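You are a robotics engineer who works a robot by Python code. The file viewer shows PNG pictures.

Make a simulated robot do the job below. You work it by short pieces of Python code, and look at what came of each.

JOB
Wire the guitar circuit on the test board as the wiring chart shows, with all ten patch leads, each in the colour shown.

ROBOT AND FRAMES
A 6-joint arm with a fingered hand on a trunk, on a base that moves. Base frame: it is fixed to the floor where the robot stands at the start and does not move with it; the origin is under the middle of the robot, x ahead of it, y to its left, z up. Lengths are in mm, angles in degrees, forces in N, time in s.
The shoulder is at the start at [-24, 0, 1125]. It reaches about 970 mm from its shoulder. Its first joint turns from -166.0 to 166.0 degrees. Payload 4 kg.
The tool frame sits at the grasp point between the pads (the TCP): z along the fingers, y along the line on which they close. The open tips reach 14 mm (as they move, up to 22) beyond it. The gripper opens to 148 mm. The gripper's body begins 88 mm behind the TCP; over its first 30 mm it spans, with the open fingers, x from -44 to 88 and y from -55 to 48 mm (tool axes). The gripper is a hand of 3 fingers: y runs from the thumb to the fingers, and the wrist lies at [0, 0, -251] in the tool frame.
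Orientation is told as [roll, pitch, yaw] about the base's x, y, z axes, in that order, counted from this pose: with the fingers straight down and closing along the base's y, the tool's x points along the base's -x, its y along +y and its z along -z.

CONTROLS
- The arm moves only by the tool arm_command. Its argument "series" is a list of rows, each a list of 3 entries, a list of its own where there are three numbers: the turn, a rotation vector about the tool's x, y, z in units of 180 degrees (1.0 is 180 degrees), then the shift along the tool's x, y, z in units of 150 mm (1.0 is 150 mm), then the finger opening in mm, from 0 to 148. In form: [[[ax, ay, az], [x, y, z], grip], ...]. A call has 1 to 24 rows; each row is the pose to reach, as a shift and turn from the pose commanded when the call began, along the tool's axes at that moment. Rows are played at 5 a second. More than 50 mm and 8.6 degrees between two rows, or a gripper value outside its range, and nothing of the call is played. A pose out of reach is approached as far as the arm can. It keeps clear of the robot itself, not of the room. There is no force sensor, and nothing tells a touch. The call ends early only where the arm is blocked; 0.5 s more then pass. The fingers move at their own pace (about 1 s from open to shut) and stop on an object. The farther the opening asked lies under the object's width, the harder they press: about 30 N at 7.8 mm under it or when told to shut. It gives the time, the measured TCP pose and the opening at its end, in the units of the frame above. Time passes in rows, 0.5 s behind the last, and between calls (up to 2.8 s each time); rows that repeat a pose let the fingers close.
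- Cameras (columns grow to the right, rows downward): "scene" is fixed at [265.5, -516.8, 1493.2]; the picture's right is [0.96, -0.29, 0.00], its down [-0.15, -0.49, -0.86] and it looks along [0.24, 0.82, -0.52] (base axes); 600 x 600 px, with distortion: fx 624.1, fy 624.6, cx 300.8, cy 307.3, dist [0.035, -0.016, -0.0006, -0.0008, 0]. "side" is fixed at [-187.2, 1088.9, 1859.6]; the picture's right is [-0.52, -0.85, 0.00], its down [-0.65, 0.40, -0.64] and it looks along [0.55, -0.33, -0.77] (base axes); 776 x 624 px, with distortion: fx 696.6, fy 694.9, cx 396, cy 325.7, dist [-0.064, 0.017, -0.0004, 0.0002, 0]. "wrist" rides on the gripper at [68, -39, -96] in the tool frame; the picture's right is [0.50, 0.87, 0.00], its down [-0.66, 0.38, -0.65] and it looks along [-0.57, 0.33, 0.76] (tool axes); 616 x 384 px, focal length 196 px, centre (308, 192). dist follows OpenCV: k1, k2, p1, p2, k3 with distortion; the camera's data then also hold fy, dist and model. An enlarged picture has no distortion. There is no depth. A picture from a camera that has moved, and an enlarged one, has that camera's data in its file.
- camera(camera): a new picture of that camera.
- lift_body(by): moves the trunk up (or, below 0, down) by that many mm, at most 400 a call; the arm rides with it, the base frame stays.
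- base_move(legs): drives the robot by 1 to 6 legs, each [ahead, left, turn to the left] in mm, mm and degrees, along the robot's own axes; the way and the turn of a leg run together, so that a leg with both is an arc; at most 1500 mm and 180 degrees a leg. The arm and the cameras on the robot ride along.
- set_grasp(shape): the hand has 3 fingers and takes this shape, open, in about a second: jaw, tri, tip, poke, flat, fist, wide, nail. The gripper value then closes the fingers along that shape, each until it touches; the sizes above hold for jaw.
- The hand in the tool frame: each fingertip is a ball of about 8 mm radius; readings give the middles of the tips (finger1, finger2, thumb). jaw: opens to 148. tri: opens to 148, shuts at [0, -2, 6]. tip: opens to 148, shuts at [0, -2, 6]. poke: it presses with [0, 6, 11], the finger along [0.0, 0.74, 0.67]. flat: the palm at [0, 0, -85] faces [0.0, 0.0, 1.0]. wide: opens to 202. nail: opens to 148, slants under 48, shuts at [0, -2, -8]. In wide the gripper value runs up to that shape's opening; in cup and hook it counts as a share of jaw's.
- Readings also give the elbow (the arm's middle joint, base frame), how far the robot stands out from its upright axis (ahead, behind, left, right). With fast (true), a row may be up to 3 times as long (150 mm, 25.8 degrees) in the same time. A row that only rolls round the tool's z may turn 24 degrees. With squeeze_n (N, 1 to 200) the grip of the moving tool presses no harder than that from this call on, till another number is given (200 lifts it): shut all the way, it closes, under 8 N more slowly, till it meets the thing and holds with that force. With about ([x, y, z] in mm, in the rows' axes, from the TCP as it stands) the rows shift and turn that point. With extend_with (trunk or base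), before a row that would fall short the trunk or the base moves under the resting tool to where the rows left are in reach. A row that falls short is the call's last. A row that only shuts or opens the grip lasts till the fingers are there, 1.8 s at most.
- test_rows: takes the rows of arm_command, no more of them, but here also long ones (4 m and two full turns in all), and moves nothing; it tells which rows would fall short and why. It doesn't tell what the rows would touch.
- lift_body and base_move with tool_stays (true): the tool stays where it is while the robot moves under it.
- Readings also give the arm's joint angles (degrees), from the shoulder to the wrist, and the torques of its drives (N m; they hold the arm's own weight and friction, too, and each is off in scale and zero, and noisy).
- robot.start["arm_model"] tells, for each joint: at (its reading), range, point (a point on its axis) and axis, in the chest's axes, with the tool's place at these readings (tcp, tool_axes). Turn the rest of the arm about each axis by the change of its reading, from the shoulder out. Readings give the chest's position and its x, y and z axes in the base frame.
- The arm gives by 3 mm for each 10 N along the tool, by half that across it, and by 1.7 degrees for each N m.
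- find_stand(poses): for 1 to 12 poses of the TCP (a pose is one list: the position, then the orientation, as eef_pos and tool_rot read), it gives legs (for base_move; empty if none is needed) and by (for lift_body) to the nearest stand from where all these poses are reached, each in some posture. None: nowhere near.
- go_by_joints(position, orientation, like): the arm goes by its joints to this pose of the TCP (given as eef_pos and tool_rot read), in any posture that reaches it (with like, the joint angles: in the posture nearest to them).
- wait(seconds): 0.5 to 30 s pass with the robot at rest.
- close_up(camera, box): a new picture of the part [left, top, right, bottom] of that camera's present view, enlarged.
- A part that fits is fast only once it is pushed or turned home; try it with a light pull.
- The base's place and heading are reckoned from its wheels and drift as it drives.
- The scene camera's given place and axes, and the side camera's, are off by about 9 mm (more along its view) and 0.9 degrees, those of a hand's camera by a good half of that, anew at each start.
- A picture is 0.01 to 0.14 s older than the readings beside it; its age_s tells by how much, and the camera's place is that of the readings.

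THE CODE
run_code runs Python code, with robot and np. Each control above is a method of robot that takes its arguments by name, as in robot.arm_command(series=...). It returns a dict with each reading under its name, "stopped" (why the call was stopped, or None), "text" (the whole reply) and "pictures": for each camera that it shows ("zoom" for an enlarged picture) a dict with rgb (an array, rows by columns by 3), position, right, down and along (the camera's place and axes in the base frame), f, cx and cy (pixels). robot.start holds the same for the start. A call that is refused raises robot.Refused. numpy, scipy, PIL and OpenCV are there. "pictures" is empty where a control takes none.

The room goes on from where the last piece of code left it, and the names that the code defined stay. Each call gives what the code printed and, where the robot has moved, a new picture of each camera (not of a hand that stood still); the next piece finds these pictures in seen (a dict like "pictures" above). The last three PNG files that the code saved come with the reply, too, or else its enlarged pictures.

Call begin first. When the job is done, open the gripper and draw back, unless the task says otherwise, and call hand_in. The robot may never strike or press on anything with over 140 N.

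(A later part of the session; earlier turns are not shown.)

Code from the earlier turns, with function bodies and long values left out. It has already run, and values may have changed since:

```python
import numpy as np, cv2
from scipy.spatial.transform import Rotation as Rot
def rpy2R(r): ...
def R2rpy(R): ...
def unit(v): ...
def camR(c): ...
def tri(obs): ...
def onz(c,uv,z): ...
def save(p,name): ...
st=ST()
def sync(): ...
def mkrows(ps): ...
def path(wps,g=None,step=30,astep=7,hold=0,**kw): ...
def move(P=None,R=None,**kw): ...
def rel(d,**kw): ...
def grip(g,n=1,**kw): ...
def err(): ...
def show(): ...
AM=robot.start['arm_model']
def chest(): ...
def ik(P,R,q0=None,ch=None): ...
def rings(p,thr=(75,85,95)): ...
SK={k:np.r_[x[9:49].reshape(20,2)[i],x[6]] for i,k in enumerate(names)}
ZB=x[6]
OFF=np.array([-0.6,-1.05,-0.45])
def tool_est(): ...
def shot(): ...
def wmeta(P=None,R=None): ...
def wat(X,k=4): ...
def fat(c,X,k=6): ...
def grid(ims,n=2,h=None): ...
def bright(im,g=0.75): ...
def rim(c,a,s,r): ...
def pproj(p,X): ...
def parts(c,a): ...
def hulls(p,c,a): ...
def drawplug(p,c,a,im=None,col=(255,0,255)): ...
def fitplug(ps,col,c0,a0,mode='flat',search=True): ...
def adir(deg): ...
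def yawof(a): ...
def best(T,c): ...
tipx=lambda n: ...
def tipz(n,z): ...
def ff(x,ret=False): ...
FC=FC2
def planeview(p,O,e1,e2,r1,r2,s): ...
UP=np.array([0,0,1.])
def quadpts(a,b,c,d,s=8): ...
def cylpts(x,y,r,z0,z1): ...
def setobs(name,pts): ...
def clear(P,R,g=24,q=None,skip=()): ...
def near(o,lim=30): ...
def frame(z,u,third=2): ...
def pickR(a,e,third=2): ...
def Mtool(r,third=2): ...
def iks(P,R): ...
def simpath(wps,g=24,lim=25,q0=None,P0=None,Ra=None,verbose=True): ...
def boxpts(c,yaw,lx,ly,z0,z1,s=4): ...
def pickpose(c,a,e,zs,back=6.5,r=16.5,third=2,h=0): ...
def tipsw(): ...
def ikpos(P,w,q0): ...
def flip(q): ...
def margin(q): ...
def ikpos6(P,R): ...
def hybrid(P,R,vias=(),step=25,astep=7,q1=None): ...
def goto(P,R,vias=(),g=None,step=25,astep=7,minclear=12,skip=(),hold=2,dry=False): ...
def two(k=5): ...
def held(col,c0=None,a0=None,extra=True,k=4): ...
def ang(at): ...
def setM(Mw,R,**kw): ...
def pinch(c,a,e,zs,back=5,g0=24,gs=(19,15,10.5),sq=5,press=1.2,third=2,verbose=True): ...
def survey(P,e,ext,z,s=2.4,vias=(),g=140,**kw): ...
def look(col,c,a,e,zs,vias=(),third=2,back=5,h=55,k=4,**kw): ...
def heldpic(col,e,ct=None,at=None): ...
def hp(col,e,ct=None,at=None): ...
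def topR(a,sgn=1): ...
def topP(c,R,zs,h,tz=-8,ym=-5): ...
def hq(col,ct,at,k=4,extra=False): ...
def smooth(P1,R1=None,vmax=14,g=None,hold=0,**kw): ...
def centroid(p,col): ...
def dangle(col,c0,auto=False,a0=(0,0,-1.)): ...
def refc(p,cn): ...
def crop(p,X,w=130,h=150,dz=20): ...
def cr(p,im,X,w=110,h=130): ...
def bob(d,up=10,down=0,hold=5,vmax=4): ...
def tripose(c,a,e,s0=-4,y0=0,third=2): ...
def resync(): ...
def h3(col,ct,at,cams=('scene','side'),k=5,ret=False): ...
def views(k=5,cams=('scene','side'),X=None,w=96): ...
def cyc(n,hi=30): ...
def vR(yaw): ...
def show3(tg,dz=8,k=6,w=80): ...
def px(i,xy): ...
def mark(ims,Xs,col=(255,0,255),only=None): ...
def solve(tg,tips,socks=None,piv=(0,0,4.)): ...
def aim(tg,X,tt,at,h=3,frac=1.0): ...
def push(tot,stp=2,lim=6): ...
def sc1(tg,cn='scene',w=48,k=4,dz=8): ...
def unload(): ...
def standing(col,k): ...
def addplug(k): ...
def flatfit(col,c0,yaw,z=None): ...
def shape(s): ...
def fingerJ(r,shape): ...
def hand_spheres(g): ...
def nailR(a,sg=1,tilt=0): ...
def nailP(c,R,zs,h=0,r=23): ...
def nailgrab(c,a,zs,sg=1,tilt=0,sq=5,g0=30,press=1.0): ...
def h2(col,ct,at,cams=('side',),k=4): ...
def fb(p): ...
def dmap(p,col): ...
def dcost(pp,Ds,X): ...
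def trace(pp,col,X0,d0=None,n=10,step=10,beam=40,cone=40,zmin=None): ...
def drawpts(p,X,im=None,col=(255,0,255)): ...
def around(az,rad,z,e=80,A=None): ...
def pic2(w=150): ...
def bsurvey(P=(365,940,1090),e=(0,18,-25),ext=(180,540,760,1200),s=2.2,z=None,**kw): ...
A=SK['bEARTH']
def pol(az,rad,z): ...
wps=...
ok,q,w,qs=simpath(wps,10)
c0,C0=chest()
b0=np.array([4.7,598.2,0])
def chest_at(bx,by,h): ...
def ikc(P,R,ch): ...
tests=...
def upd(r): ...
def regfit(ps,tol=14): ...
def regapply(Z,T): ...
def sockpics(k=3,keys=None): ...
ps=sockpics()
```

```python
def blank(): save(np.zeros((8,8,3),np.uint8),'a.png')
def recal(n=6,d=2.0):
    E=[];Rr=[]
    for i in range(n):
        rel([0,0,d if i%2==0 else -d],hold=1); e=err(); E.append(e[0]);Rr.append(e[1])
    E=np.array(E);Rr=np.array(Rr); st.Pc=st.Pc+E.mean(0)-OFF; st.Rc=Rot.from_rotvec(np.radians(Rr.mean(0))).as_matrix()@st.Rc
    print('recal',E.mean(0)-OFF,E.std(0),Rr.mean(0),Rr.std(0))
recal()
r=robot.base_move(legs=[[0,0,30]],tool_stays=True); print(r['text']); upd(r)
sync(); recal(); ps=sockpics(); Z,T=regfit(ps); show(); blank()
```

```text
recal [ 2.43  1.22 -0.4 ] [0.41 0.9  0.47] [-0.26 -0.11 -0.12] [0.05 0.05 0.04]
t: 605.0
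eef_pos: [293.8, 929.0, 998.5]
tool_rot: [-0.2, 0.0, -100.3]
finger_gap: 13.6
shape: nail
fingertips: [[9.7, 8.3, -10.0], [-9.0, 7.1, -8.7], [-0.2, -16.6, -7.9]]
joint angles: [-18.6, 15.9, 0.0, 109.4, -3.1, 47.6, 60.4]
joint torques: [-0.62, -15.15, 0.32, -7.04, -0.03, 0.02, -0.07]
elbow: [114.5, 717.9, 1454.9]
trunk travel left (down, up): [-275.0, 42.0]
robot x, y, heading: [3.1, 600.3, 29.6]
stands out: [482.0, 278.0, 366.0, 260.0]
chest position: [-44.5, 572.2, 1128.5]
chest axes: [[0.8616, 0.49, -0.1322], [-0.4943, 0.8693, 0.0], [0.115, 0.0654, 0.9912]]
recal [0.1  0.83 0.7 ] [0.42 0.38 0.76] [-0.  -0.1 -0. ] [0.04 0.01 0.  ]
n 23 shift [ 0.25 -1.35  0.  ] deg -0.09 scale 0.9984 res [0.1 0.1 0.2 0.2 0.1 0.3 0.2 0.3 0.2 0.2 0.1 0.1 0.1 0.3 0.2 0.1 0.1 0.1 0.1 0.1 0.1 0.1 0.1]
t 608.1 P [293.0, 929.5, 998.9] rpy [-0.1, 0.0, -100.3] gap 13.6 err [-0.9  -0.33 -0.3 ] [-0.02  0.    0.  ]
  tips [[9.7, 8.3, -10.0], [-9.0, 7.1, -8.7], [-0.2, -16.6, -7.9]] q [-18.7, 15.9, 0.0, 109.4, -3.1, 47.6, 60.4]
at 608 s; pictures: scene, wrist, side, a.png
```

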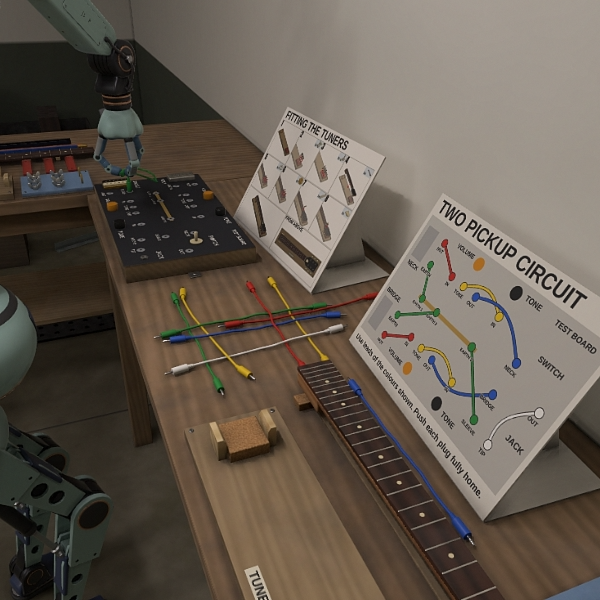

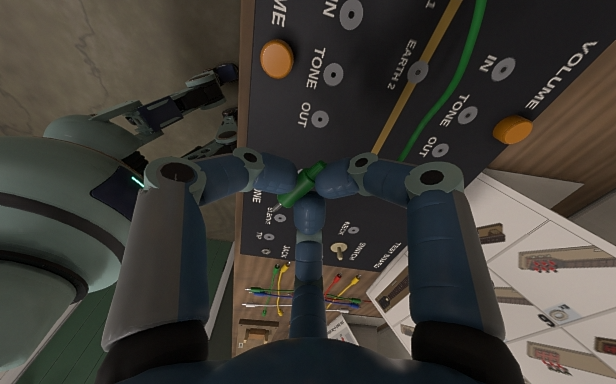

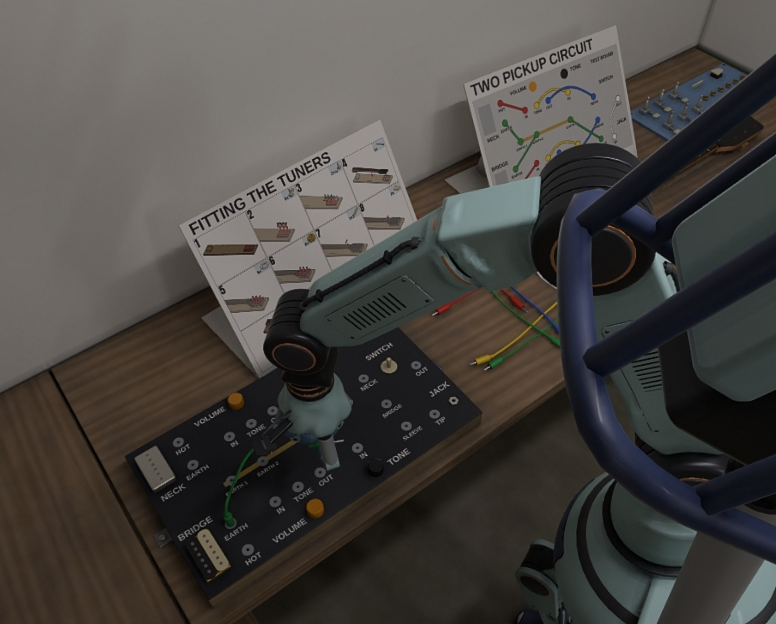

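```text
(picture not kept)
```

```python
Zs=[];Ts=[]
for d in ([8,0,0],[0,8,0],[-8,0,5],[0,-8,-5]):
    rel(d,hold=2); Z,T=regfit(sockpics()); Zs.append(Rot.from_matrix(Z).as_rotvec()[2]); Ts.append(Z@SK['E3']+T-SK['E3'])
Z=Rot.from_euler('z',np.mean(Zs)).as_matrix(); T=SK['E3']+np.mean(Ts,0)-Z@SK['E3']; print(np.degrees(Zs),np.array(Ts)); regapply(Z,T)
wps=[(pol(-125,170,990),vR(-125)),(pol(-135,170,940),vR(-135)),(pol(-135,175,905),vR(-135))]
ok,q,w,qs=simpath(wps,10)
path(wps,step=14,astep=5,hold=1)
X=st.P; save(grid([bright(fat('side',X+[40,40,30],3)),bright(fat('scene',X+[40,40,30],5))],2,600),'a.png')
```

```text
n 19 shift [ 0.69 -0.76  0.  ] deg -0.13 scale 1.0001 res [0.  0.1 0.  0.  0.1 0.1 0.  0.1 0.1 0.  0.  0.1 0.1 0.1 0.1 0.1 0.  0.1 0. ]
n 18 shift [ 0.58 -1.49  0.  ] deg -0.07 scale 1.0016 res [0.2 0.2 0.1 0.2 0.2 0.2 0.1 0.2 0.3 0.2 0.3 0.1 0.1 0.1 0.1 0.1 0.1 0.3]
n 16 shift [ 1.08 -0.02  0.  ] deg -0.11 scale 1.0027 res [0.3 0.4 0.2 0.3 0.4 0.3 0.2 0.3 0.4 0.3 0.4 0.2 0.2 0.3 0.3 0.4]
n 22 shift [ 0.41 -1.09  0.  ] deg -0.08 scale 1.0005 res [0.1 0.1 0.  0.1 0.1 0.1 0.  0.1 0.2 0.1 0.  0.1 0.1 0.2 0.1 0.1 0.  0.1 0.  0.1 0.  0.2]
[-0.13 -0.07 -0.11 -0.08] [[ 0.59 -0.77  0.  ]
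 [ 0.53 -1.51  0.  ]
 [ 1.01 -0.03  0.  ]
 [ 0.33 -1.11  0.  ]]
  ok end q [-33.45  22.41   0.   120.8   -8.2   30.7  114.8 ] {'knobs': (17.8, 'f0'), 'board': (19.6, 'f0')}
at 615 s; pictures: scene, wrist, side, a.png
```

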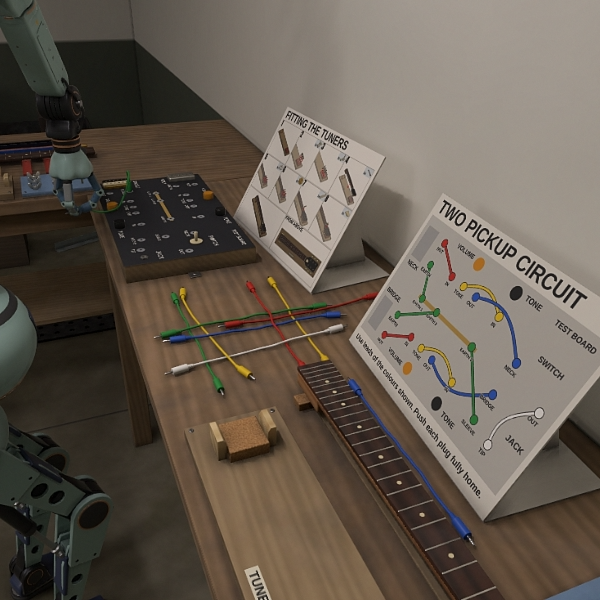

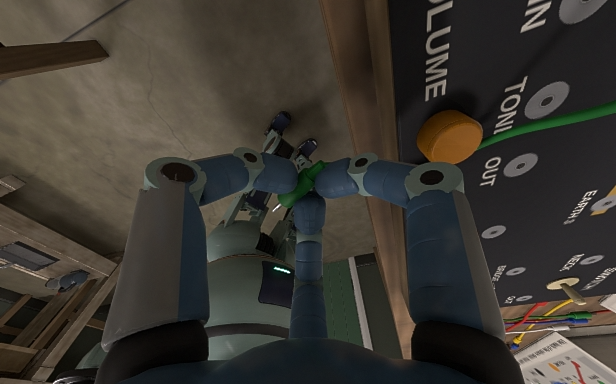

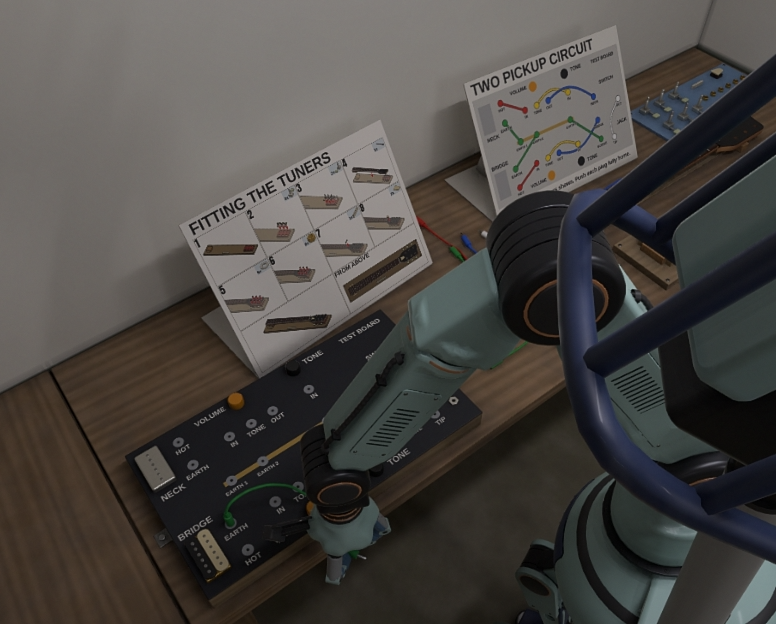

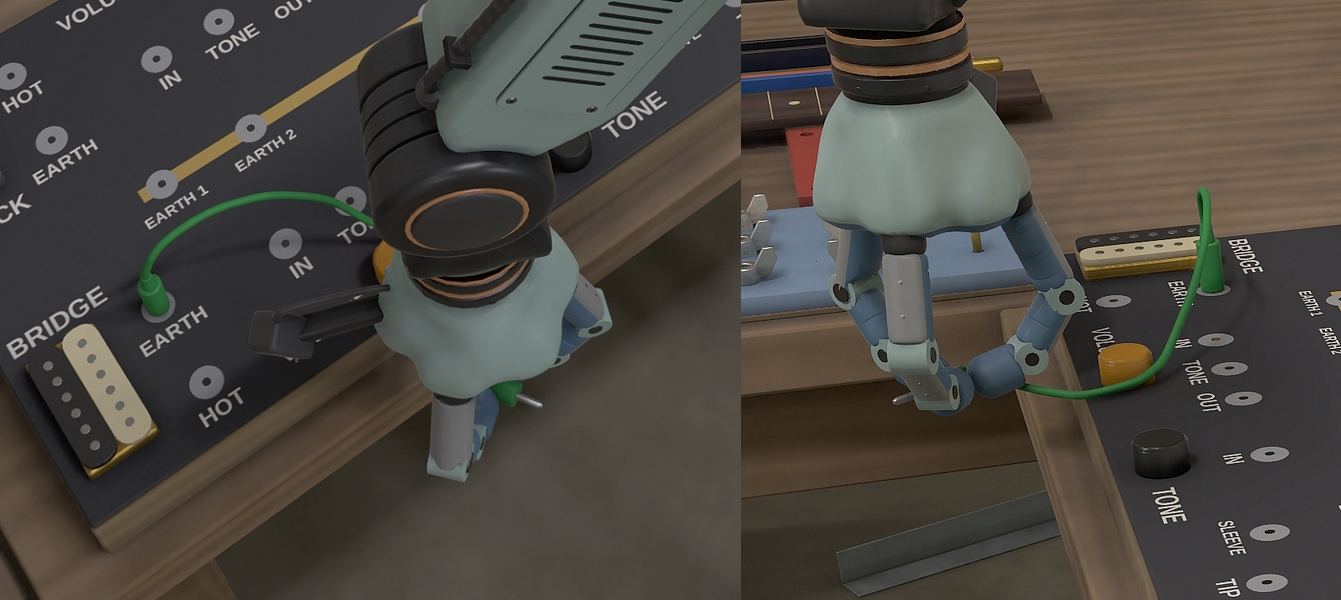

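```python
rel([0,0,-8],step=4); grip(20,2); grip(40,3); upd(robot.wait(seconds=1)); 
X=st.P.copy()
save(grid([bright(fat('side',X+[20,20,0],4)),bright(fat('scene',X+[20,20,0],6)),bright(wat(X+[20,0,-25],2.5))],3,520),'a.png')
```

```text
at 620 s; pictures: scene, wrist, side, a.png
```

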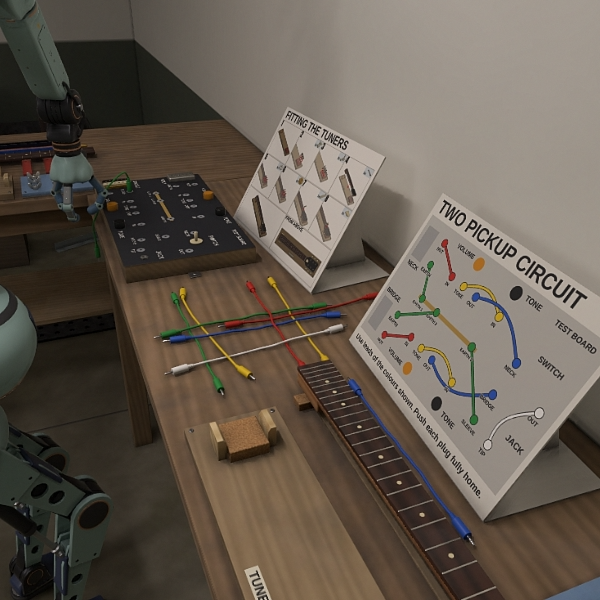

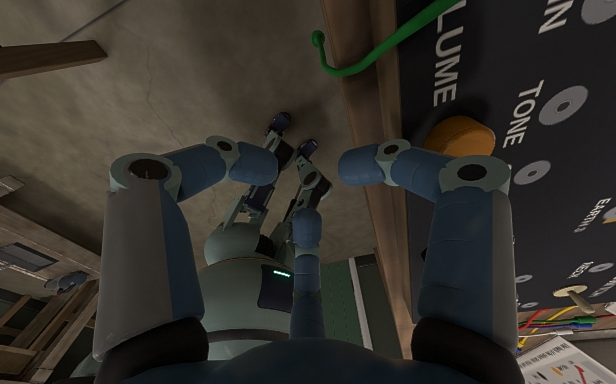

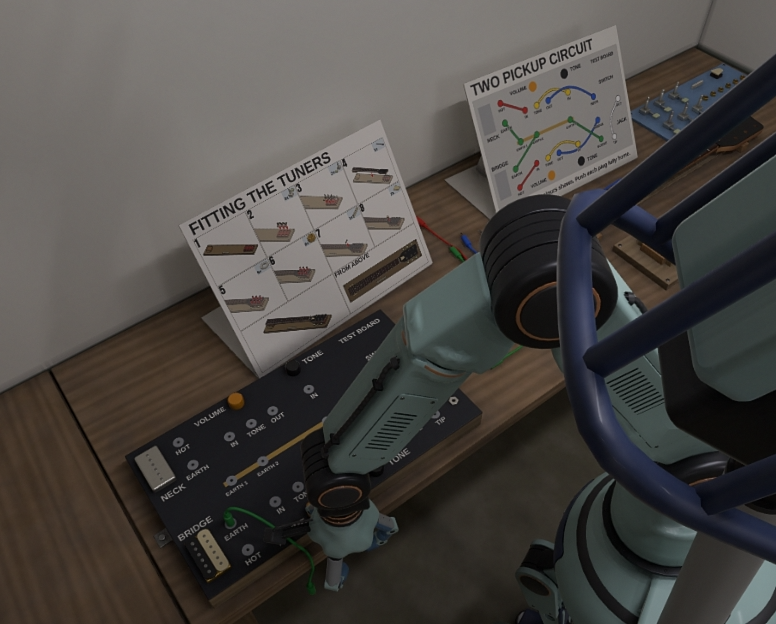

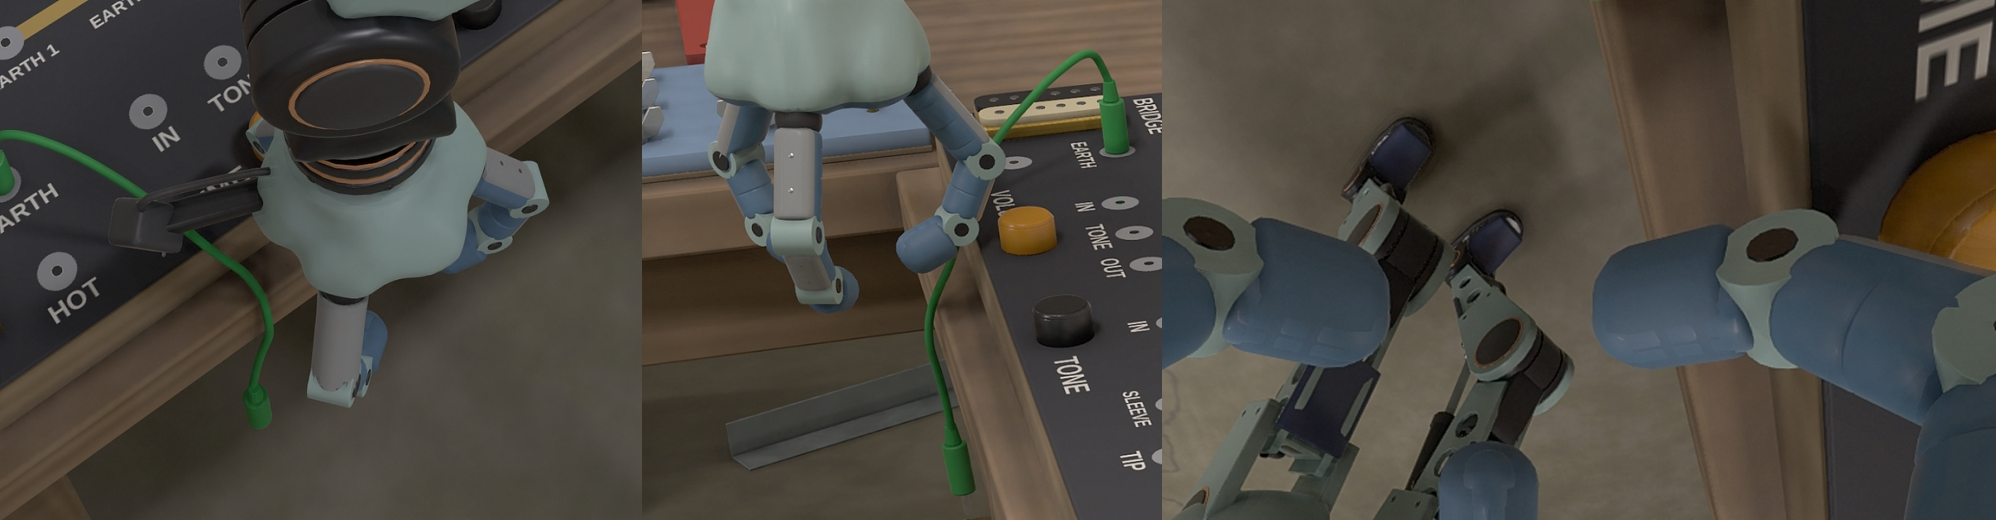

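```python
c0,e=tri([(FC['side'],(311,590)),(FC['scene'],(98,252))]); print(c0,e)
pp=[fb(fat('side',c0,6)),fb(fat('scene',c0,6)),wat(c0,5)]
c,a,s=fitplug(pp,'green',c0,-UP,'free'); print(c,a,s)
save(grid([drawplug(p,c,a) for p in pp],3,500),'a.png')
p2=[fb(fat('side',[230,1040,880],4)),fb(fat('scene',[230,1040,880],6)),shot()]
X,cs=trace(p2,'green',c-a*23,UP,n=12); print(X.round(),cs)
print(AM['range'])
```

```text
[ 200.45 1020.18  768.89] [1.34 1.34]
[ 200.81 1021.38  769.39] [-0.01  0.01 -1.  ] 290.6098514138619
[[ 201. 1021.  792.]
 [ 201. 1019.  802.]
 [ 201. 1017.  812.]
 [ 201. 1014.  821.]
 [ 200. 1012.  831.]
 [ 200. 1008.  840.]
 [ 201. 1007.  850.]
 [ 204. 1006.  860.]
 [ 209. 1006.  868.]
 [ 214. 1007.  877.]
 [ 220. 1011.  884.]
 [ 225. 1016.  892.]
 [ 230. 1021.  899.]] 1.7276527686443952
[[-164.0, 164.0], [-84.0, 118.0], [0.0, 0.0], [2.0, 147.0], [-164.0, 164.0], [-115.0, 115.0], [-172.0, 172.0]]
at 620 s; pictures: a.png
```

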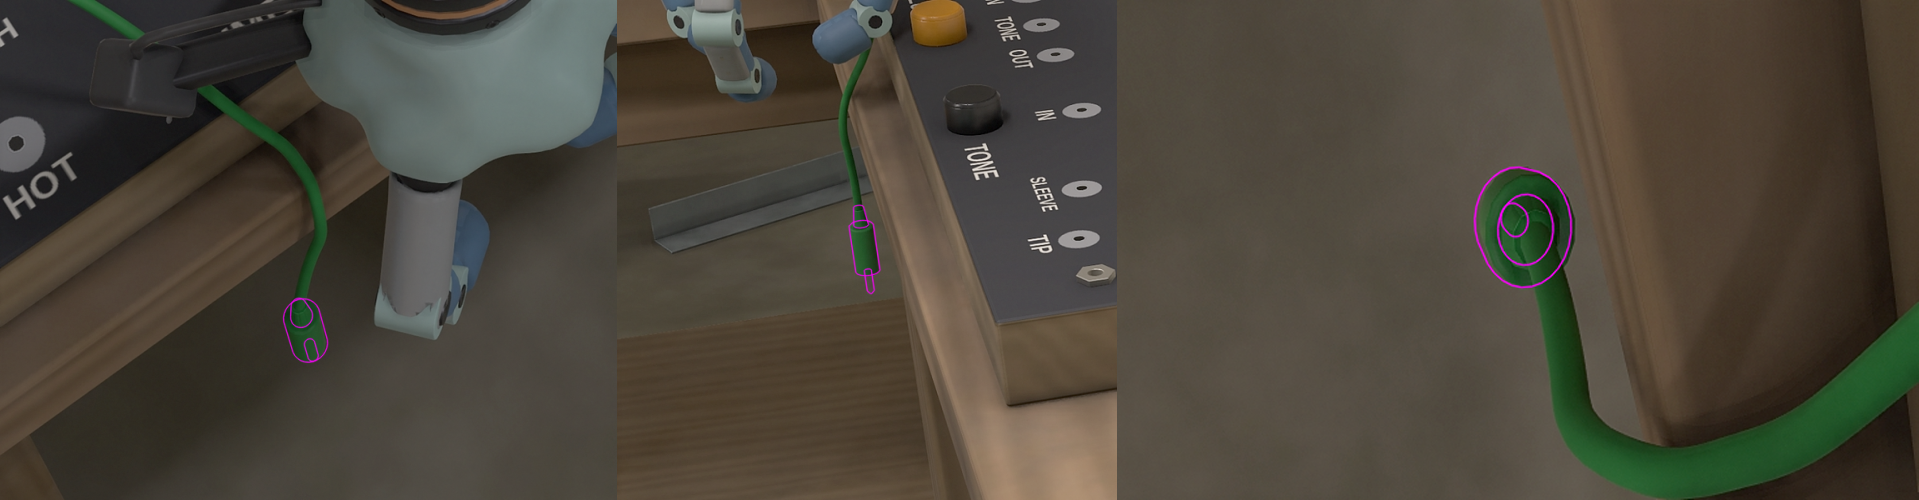

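```python
def tedge(y): return 245-0.109*(y-625)
pts=[]
for y in np.arange(500,1200,4.):
    for z in np.arange(828,862,3.): pts.append([tedge(y),y,z])
    for dx in np.arange(0,60,4.): pts+= [[tedge(y)+dx,y,861],[tedge(y)+dx,y,828]]
setobs('tedge',np.array(pts))
_clear0=clear
def clear(P,R,g=24,q=None,skip=()):
    o=_clear0(P,R,g,q,skip)
    if P[0]<tedge(P[1])+12 and P[2]<900: o.pop('table')
    return o
ch_=c.copy()
rel([0,0,0]); 
st.shape='tri'
for az in (0,20,35,50):
    for e in (130,140):
        P,R=tripose(ch_,-UP+1e-4*adir(180+az),e,s0=-3,y0=0)
        qs=iks(P,R); print(az,e,near(clear(P,R,26),30),[q.round().tolist() for q in qs])
st.shape='nail'
```

```text
0 130 {'tedge': (-3.5, 'f0')} [[-51.0, 52.0, 0.0, 112.0, -87.0, 45.0, 163.0], [-51.0, 52.0, 0.0, 112.0, 93.0, -45.0, -17.0]]
0 140 {'tedge': (6.1, 'f0')} [[-55.0, 57.0, 0.0, 110.0, -89.0, 56.0, 169.0], [-55.0, 57.0, 0.0, 110.0, 91.0, -56.0, -11.0]]
20 130 {'tedge': (-8.3, 'f1')} [[-49.0, 49.0, 0.0, 122.0, -116.0, 44.0, 172.0], [-49.0, 49.0, 0.0, 122.0, 64.0, -44.0, -8.0]]
20 140 {'tedge': (-0.1, 'f1')} [[-52.0, 55.0, 0.0, 122.0, 63.0, -56.0, -2.0]]
35 130 {'tedge': (-9.2, 'f1'), 'board': (22.2, 'f1')} [[-44.0, 48.0, 0.0, 128.0, 42.0, -45.0, -4.0]]
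35 140 {'tedge': (-7.0, 'f1')} [[-47.0, 54.0, 0.0, 129.0, 41.0, -60.0, 2.0]]
50 130 {'tedge': (-9.2, 'f1'), 'board': (14.0, 'f1')} [[-38.0, 48.0, 0.0, 132.0, 21.0, -47.0, -4.0]]
50 140 {'tedge': (-7.1, 'f1'), 'board': (22.8, 'f1')} [[-40.0, 54.0, 0.0, 134.0, 20.0, -64.0, -0.0]]
at 621 s; pictures: scene, wrist, side
```

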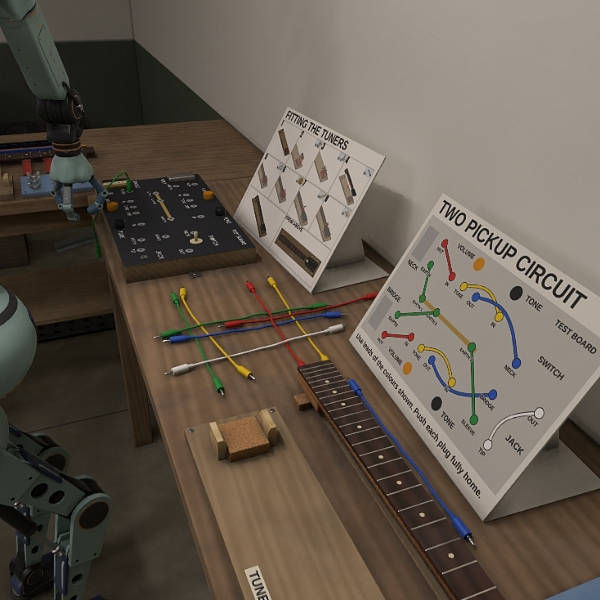

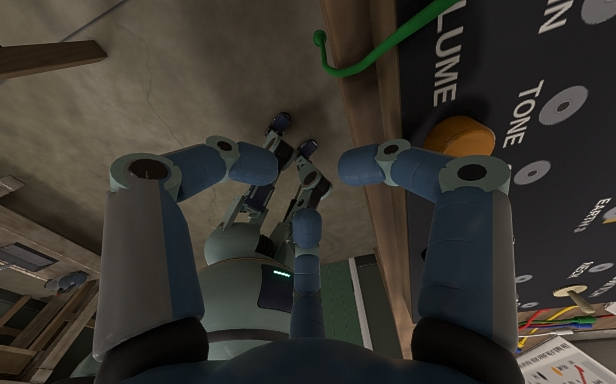

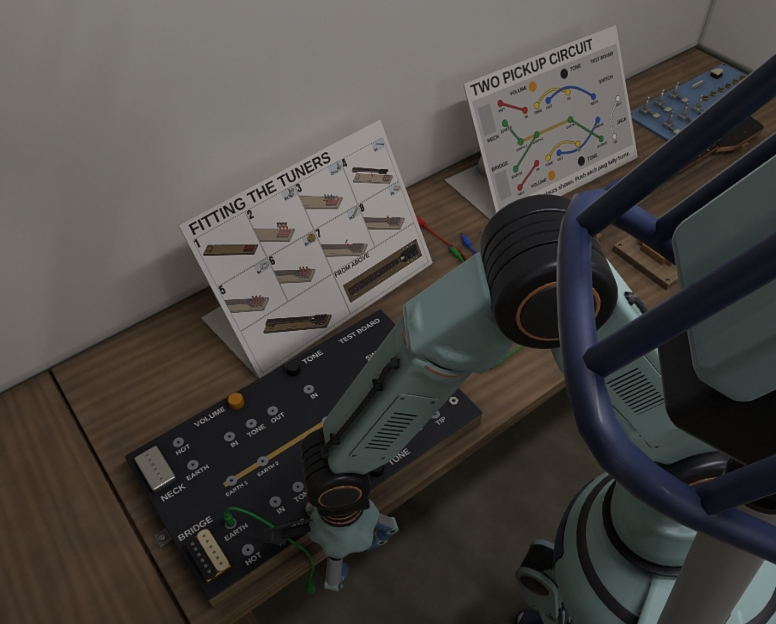

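```python
rel([-10,0,110],step=30); shape('tri'); grip(30,2)
def rollz(R,d): return R@Rot.from_euler('z',d,degrees=True).as_matrix()
P,R=tripose(ch_,-UP+1e-4*adir(184),140,s0=-2,y0=0)
for d in (-8,0,8): print(d,[q.round().tolist() for q in iks(P,rollz(R,d))],near(clear(P,rollz(R,d),26)))
P1=P-R[:,2]*0+np.array([-55,0,15]); print([q.round().tolist() for q in iks(P1,R)])
def testrows(wps,g=None):
    ps=[(np.array(p,float),r,st.g if g is None else g) for p,r in wps]; print(robot.test_rows(series=mkrows(ps))['text'])
wps=hybrid(P1,R,vias=[[120,1000,900]]); print(len(wps)); simpath(wps,30); testrows(wps[-24:])
```

```text
-8 [[-55.0, 56.0, 0.0, 113.0, -95.0, 55.0, 163.0], [-55.0, 56.0, 0.0, 113.0, 85.0, -55.0, -17.0]] {'tedge': (6.6, 'f1')}
0 [[-55.0, 56.0, 0.0, 113.0, -95.0, 55.0, 171.0], [-55.0, 56.0, 0.0, 113.0, 85.0, -55.0, -9.0]] {'tedge': (9.1, 'f0')}
8 [[-55.0, 56.0, 0.0, 113.0, 85.0, -55.0, -1.0]] {'tedge': (3.9, 'f0')}
[[-62.0, 55.0, 0.0, 114.0, -87.0, 57.0, 171.0], [-62.0, 55.0, 0.0, 114.0, 93.0, -57.0, -9.0]]
14
  ok end q [-62.25  54.93   0.   114.06 -87.33  56.74 170.74] {}
every row is in reach
fingertips at the last pose, as now bent (base frame): [[149.0, 1040.0, 794.0], [152.0, 1002.0, 794.0], [129.0, 1020.0, 768.0]]
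at 626 s; pictures: scene, wrist, side
```

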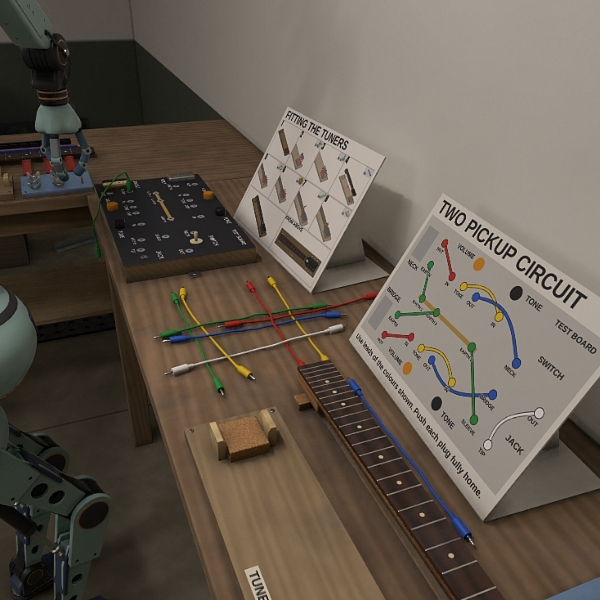

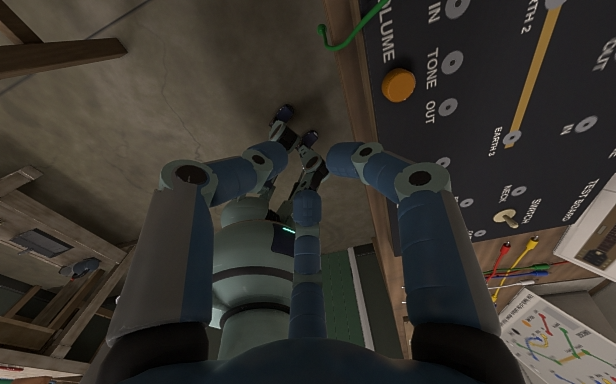

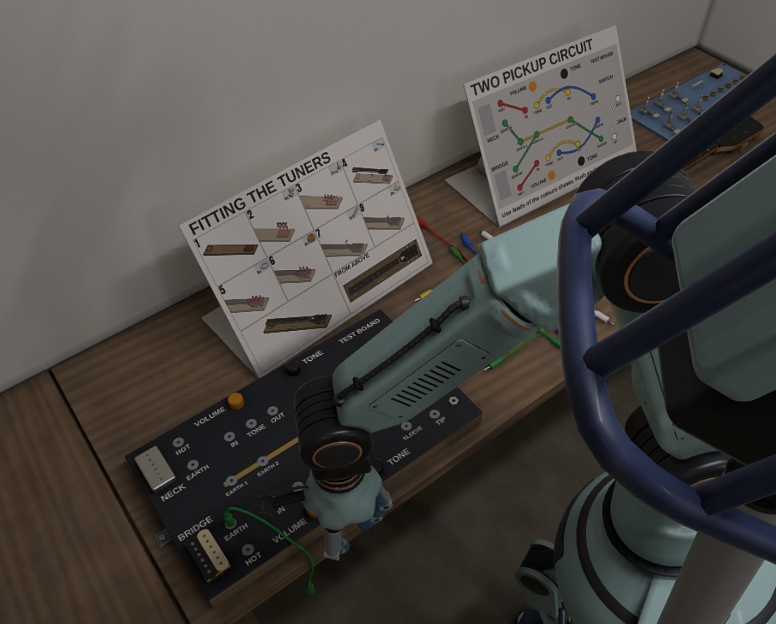

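```python
Rg=rollz(R,-4); goto(P1,Rg,vias=[[120,1000,900]],g=30)
pp=[fb(fat('side',ch_,6)),fb(fat('scene',ch_,6)),wat(ch_,4)]
c,a,s=fitplug(pp,'green',ch_,-UP,'free'); print(c,a,s); show()
save(grid([drawplug(p,c,a) for p in pp],3,450),'a.png')
```

```text
ok end q [-62.25  54.93   0.   114.06 -87.33  56.74 166.74] {}
[ 201.67 1019.66  768.91] [-0.01 -0.01 -1.  ] 290.8895222382595
t 629.4 P [140.2, 1020.2, 789.7] rpy [49.9, -3.0, -83.2] gap 28.5 err [-1.07 -0.9  -0.55] [0.06 0.04 0.23]
  tips [[20.7, 10.9, 5.9], [-20.6, 11.5, 5.9], [0.1, -22.7, 6.5]] q [-62.4, 55.1, 0.0, 114.3, -87.6, 56.7, 167.3]
at 629 s; pictures: scene, wrist, side, a.png
```

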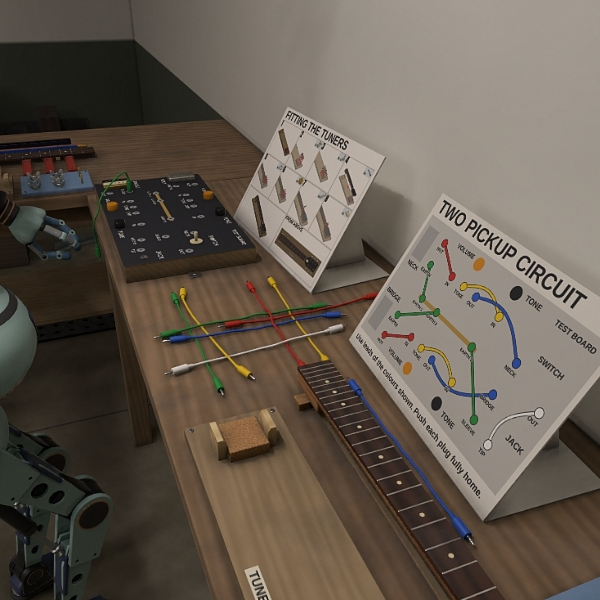

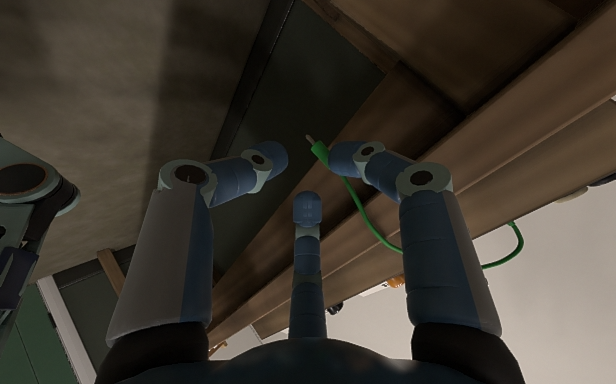

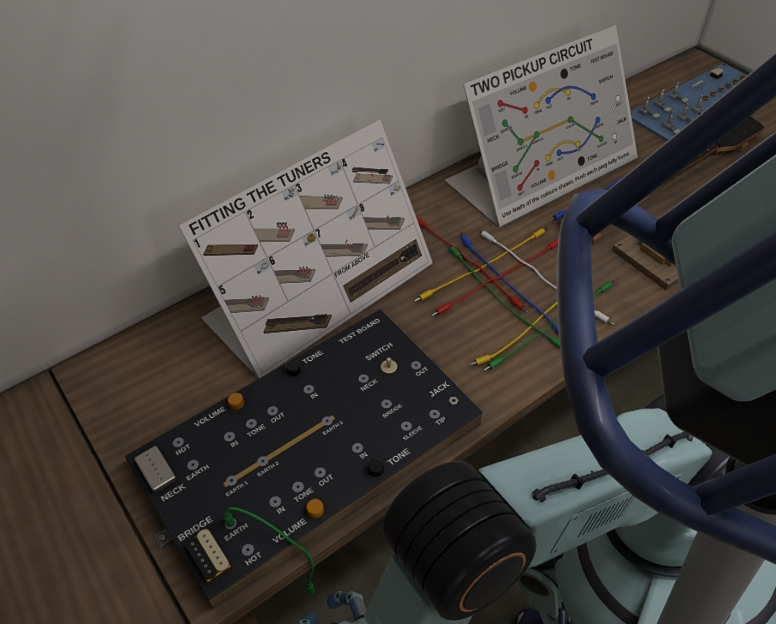

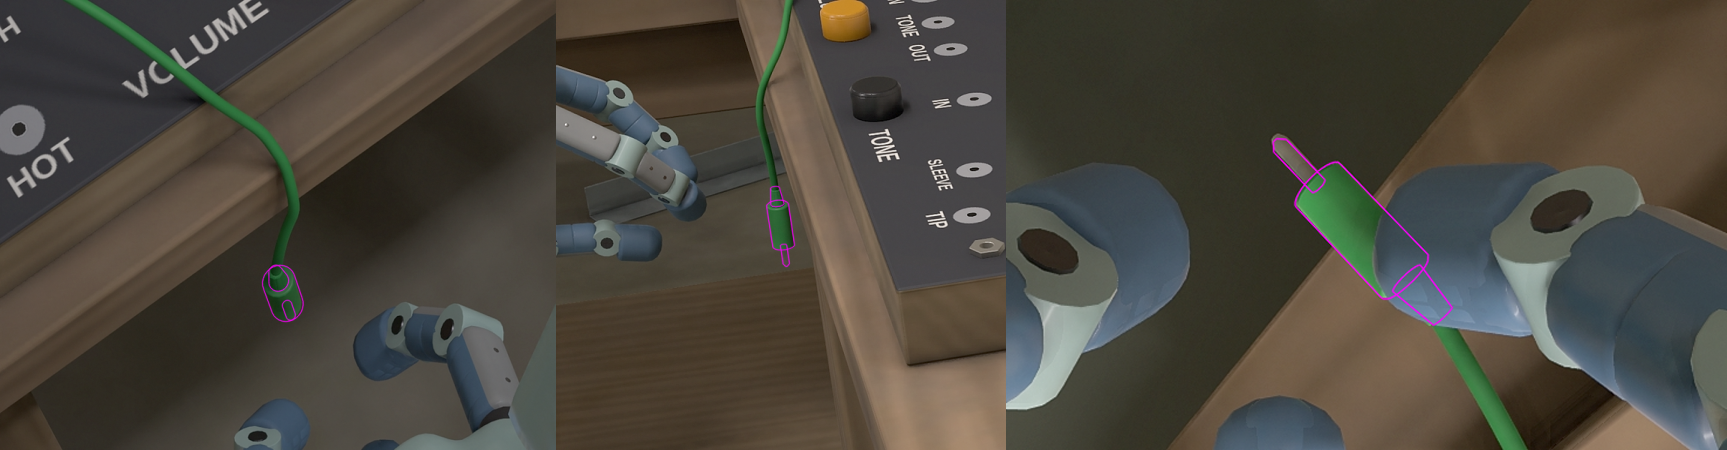

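```python
ev=unit([-0.109,1,0]); nv=unit([1,0.109,0])
def profile(p):
    els=np.arange(-60,50,0.1); ss=np.arange(-1.0,0.6,0.004)
    D=np.cos(np.radians(els))[:,None,None]*nv+np.sin(np.radians(els))[:,None,None]*UP+ss[None,:,None]*ev
    uv=pproj(p,p['position']+D*100).astype(np.float32); return cv2.remap(bright(p,0.55),uv[...,0],uv[...,1],cv2.INTER_LINEAR)[::-1]
pa=shot(); rel([0,0,70],hold=2); pb=shot()
E0=np.array([tedge(1020),1020,0])
out=[]
for p in (pa,pb):
    print('cam n,z',(p['position']-E0)@nv,p['position'][2]); im=np.ascontiguousarray(profile(p))
    for e in range(-60,50,10): r=int((50-e)*10); cv2.line(im,(0,r),(12,r),(255,255,0),1); cv2.putText(im,str(e),(14,r+4),0,0.45,(255,255,0),1)
    out.append(im)
save(np.hstack(out),'a.png')
```

```text
cam n,z -160.7403587793955 819.949972664724
cam n,z -160.86176179865245 890.199972664724
at 631 s; pictures: scene, wrist, side, a.png
```

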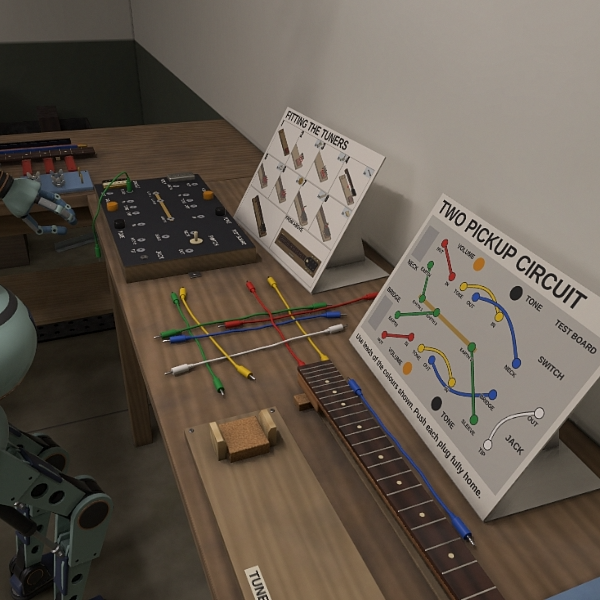

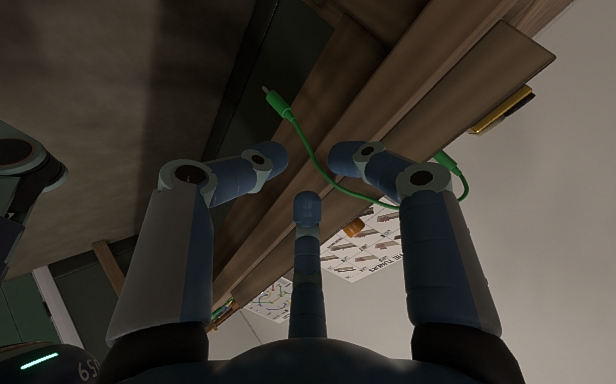

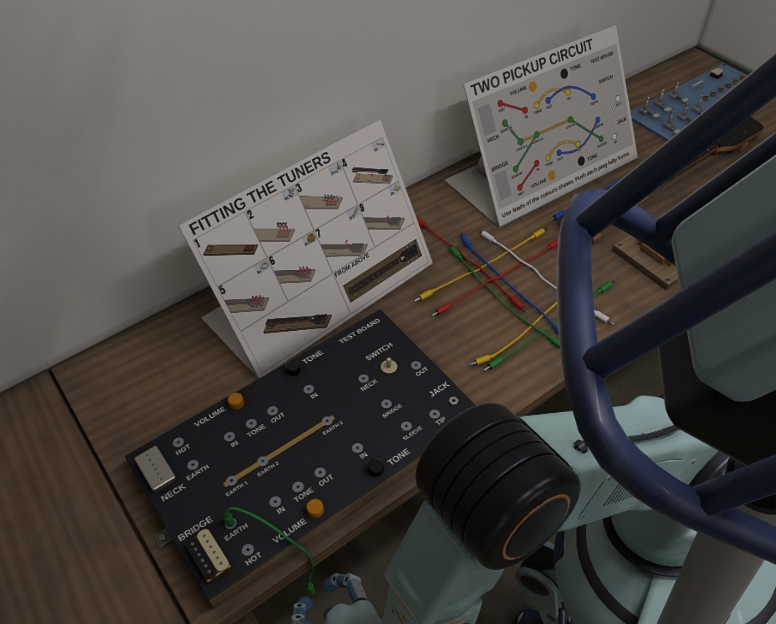

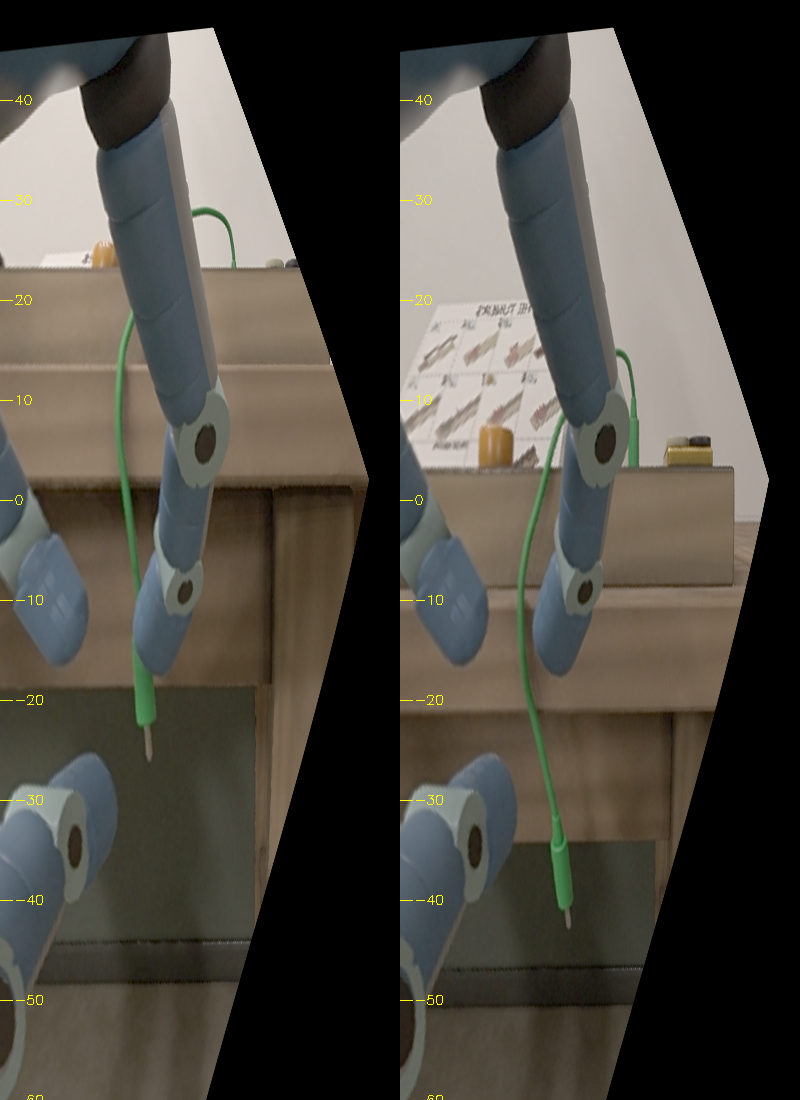

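```python
ch_=np.array([201.5,1020.2,769.0])
P,R=tripose(ch_,-UP+1e-4*adir(184),140,s0=-2.5,y0=0)
move(P-OFF+[-50,0,0],Rg,hold=1); move(P-OFF+[-12,0,0],step=8,hold=2)
pp=[fb(fat('side',ch_,6)),fb(fat('scene',ch_,6)),wat(ch_,4)]
c,a,s=fitplug(pp,'green',ch_,-UP,'free'); print(c,a,s); show(); print(tipsw()-c)
save(grid([drawpts(p,tipsw(),drawplug(p,c,a)) for p in pp],3,450),'a.png')
```

```text
[ 201.79 1019.69  769.61] [-0.01 -0.   -1.  ] 223.64926057065705
t 633.5 P [185.8, 1020.1, 776.3] rpy [49.9, -3.0, -83.3] gap 28.8 err [ 0.24 -0.85  0.49] [0.06 0.04 0.13]
  tips [[20.7, 10.9, 5.9], [-20.6, 11.5, 5.9], [0.1, -22.7, 6.5]] q [-56.2, 56.5, 0.0, 113.4, -94.1, 55.6, 168.0]
[[ -7.03  22.51  10.14]
 [ -1.83 -18.39  12.76]
 [-25.51  -1.75 -14.84]]
at 634 s; pictures: scene, wrist, side, a.png
```

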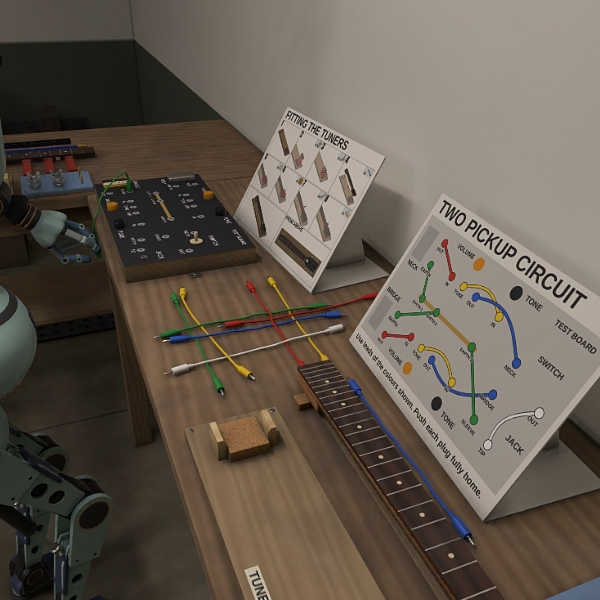

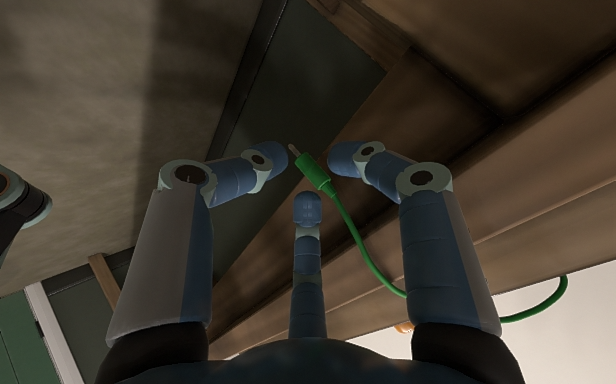

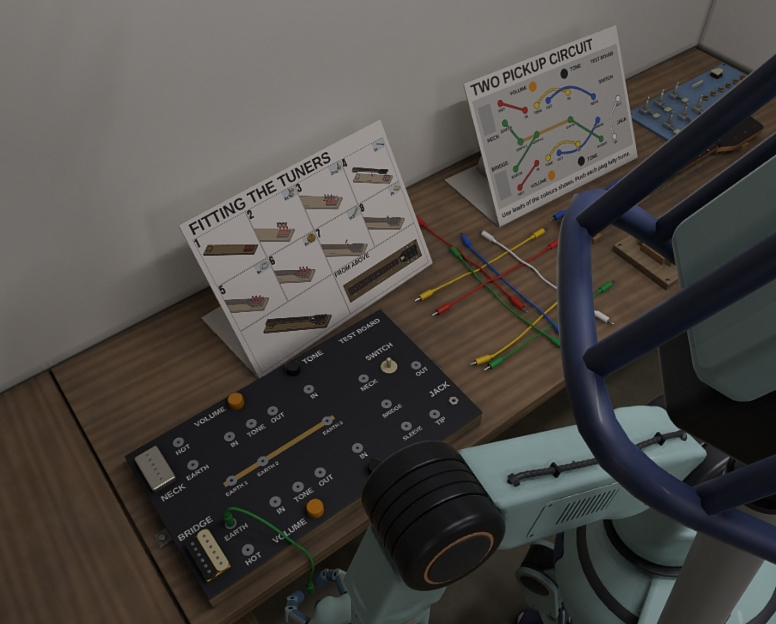

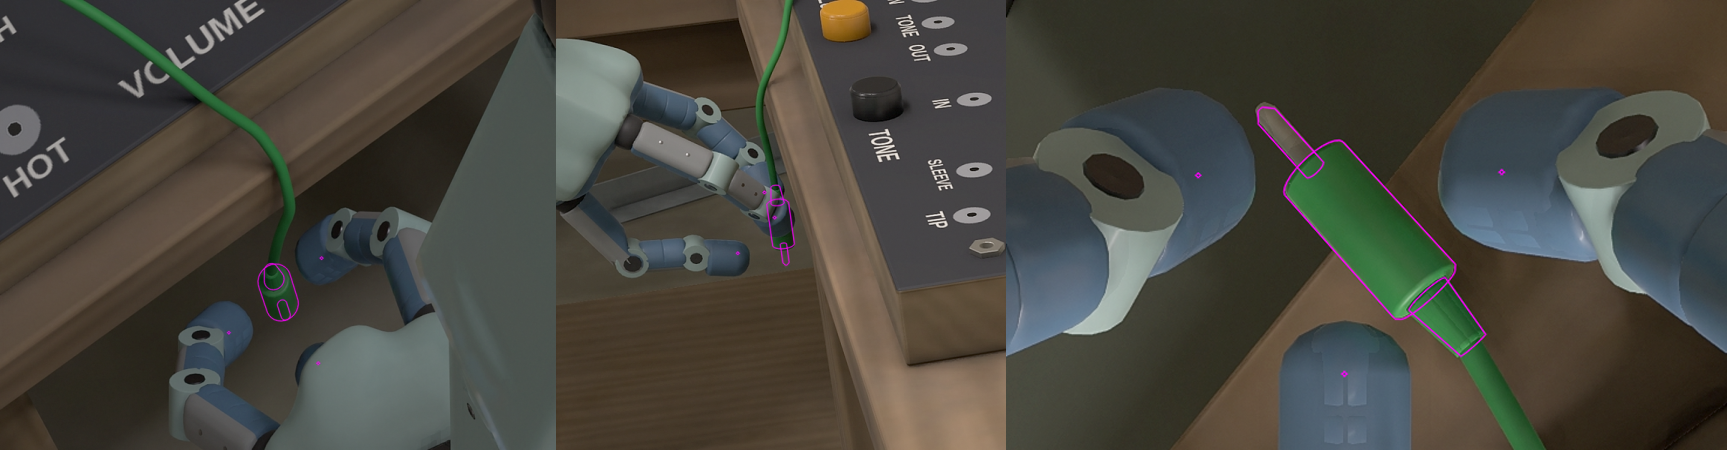

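```python
rel([14.5,-0.3,-0.5],step=5,hold=1)
grip(15,2,squeeze_n=8); grip(0,5,squeeze_n=8); print(st.r['fingertips'],st.r['finger_gap'])
rel([-30,0,12],step=8,hold=1); print(st.r['fingertips'])
def inhand(col,ct=(0,-2,8),at=(0,-0.5,0.87),cams=('scene','side'),k=5,name='a.png'):
    P,R=tool_est(); X=P+R@np.array(ct,float)
    pp=[wat(X,k)]+[fb(fat(cn,X,6)) for cn in cams]
    c,a,s=fitplug(pp,col,X,R@unit(at),'free'); ct,at=R.T@(c-P),R.T@a
    print('in hand c',ct,'a',at,'angle %.0f'%np.degrees(np.arccos(at[2])),'score %.0f'%s)
    ims=[drawplug(pp[0],c,a)]
    for p in pp[1:]:
        uv=pproj(p,c).round().astype(int); ims.append(np.pad(drawplug(p,c,a),((96,96),(96,96),(0,0)))[uv[1]:uv[1]+192,uv[0]:uv[0]+192])
    if name: save(grid(ims,3,384),name)
    return ct,at
ct,at=inhand('green',at=(0,-0.7,0.7))
```

```text
[[12.0, 5.6, 4.8], [-10.2, 4.7, 3.5], [0.6, -11.5, 4.2]] 14.6
[[12.0, 5.6, 4.8], [-10.7, 6.4, 3.2], [0.6, -11.5, 4.2]]
in hand c [-2.48  2.53 11.41] a [ 0.31 -0.72  0.62] angle 51 score 129
at 639 s; pictures: scene, wrist, side, a.png
```

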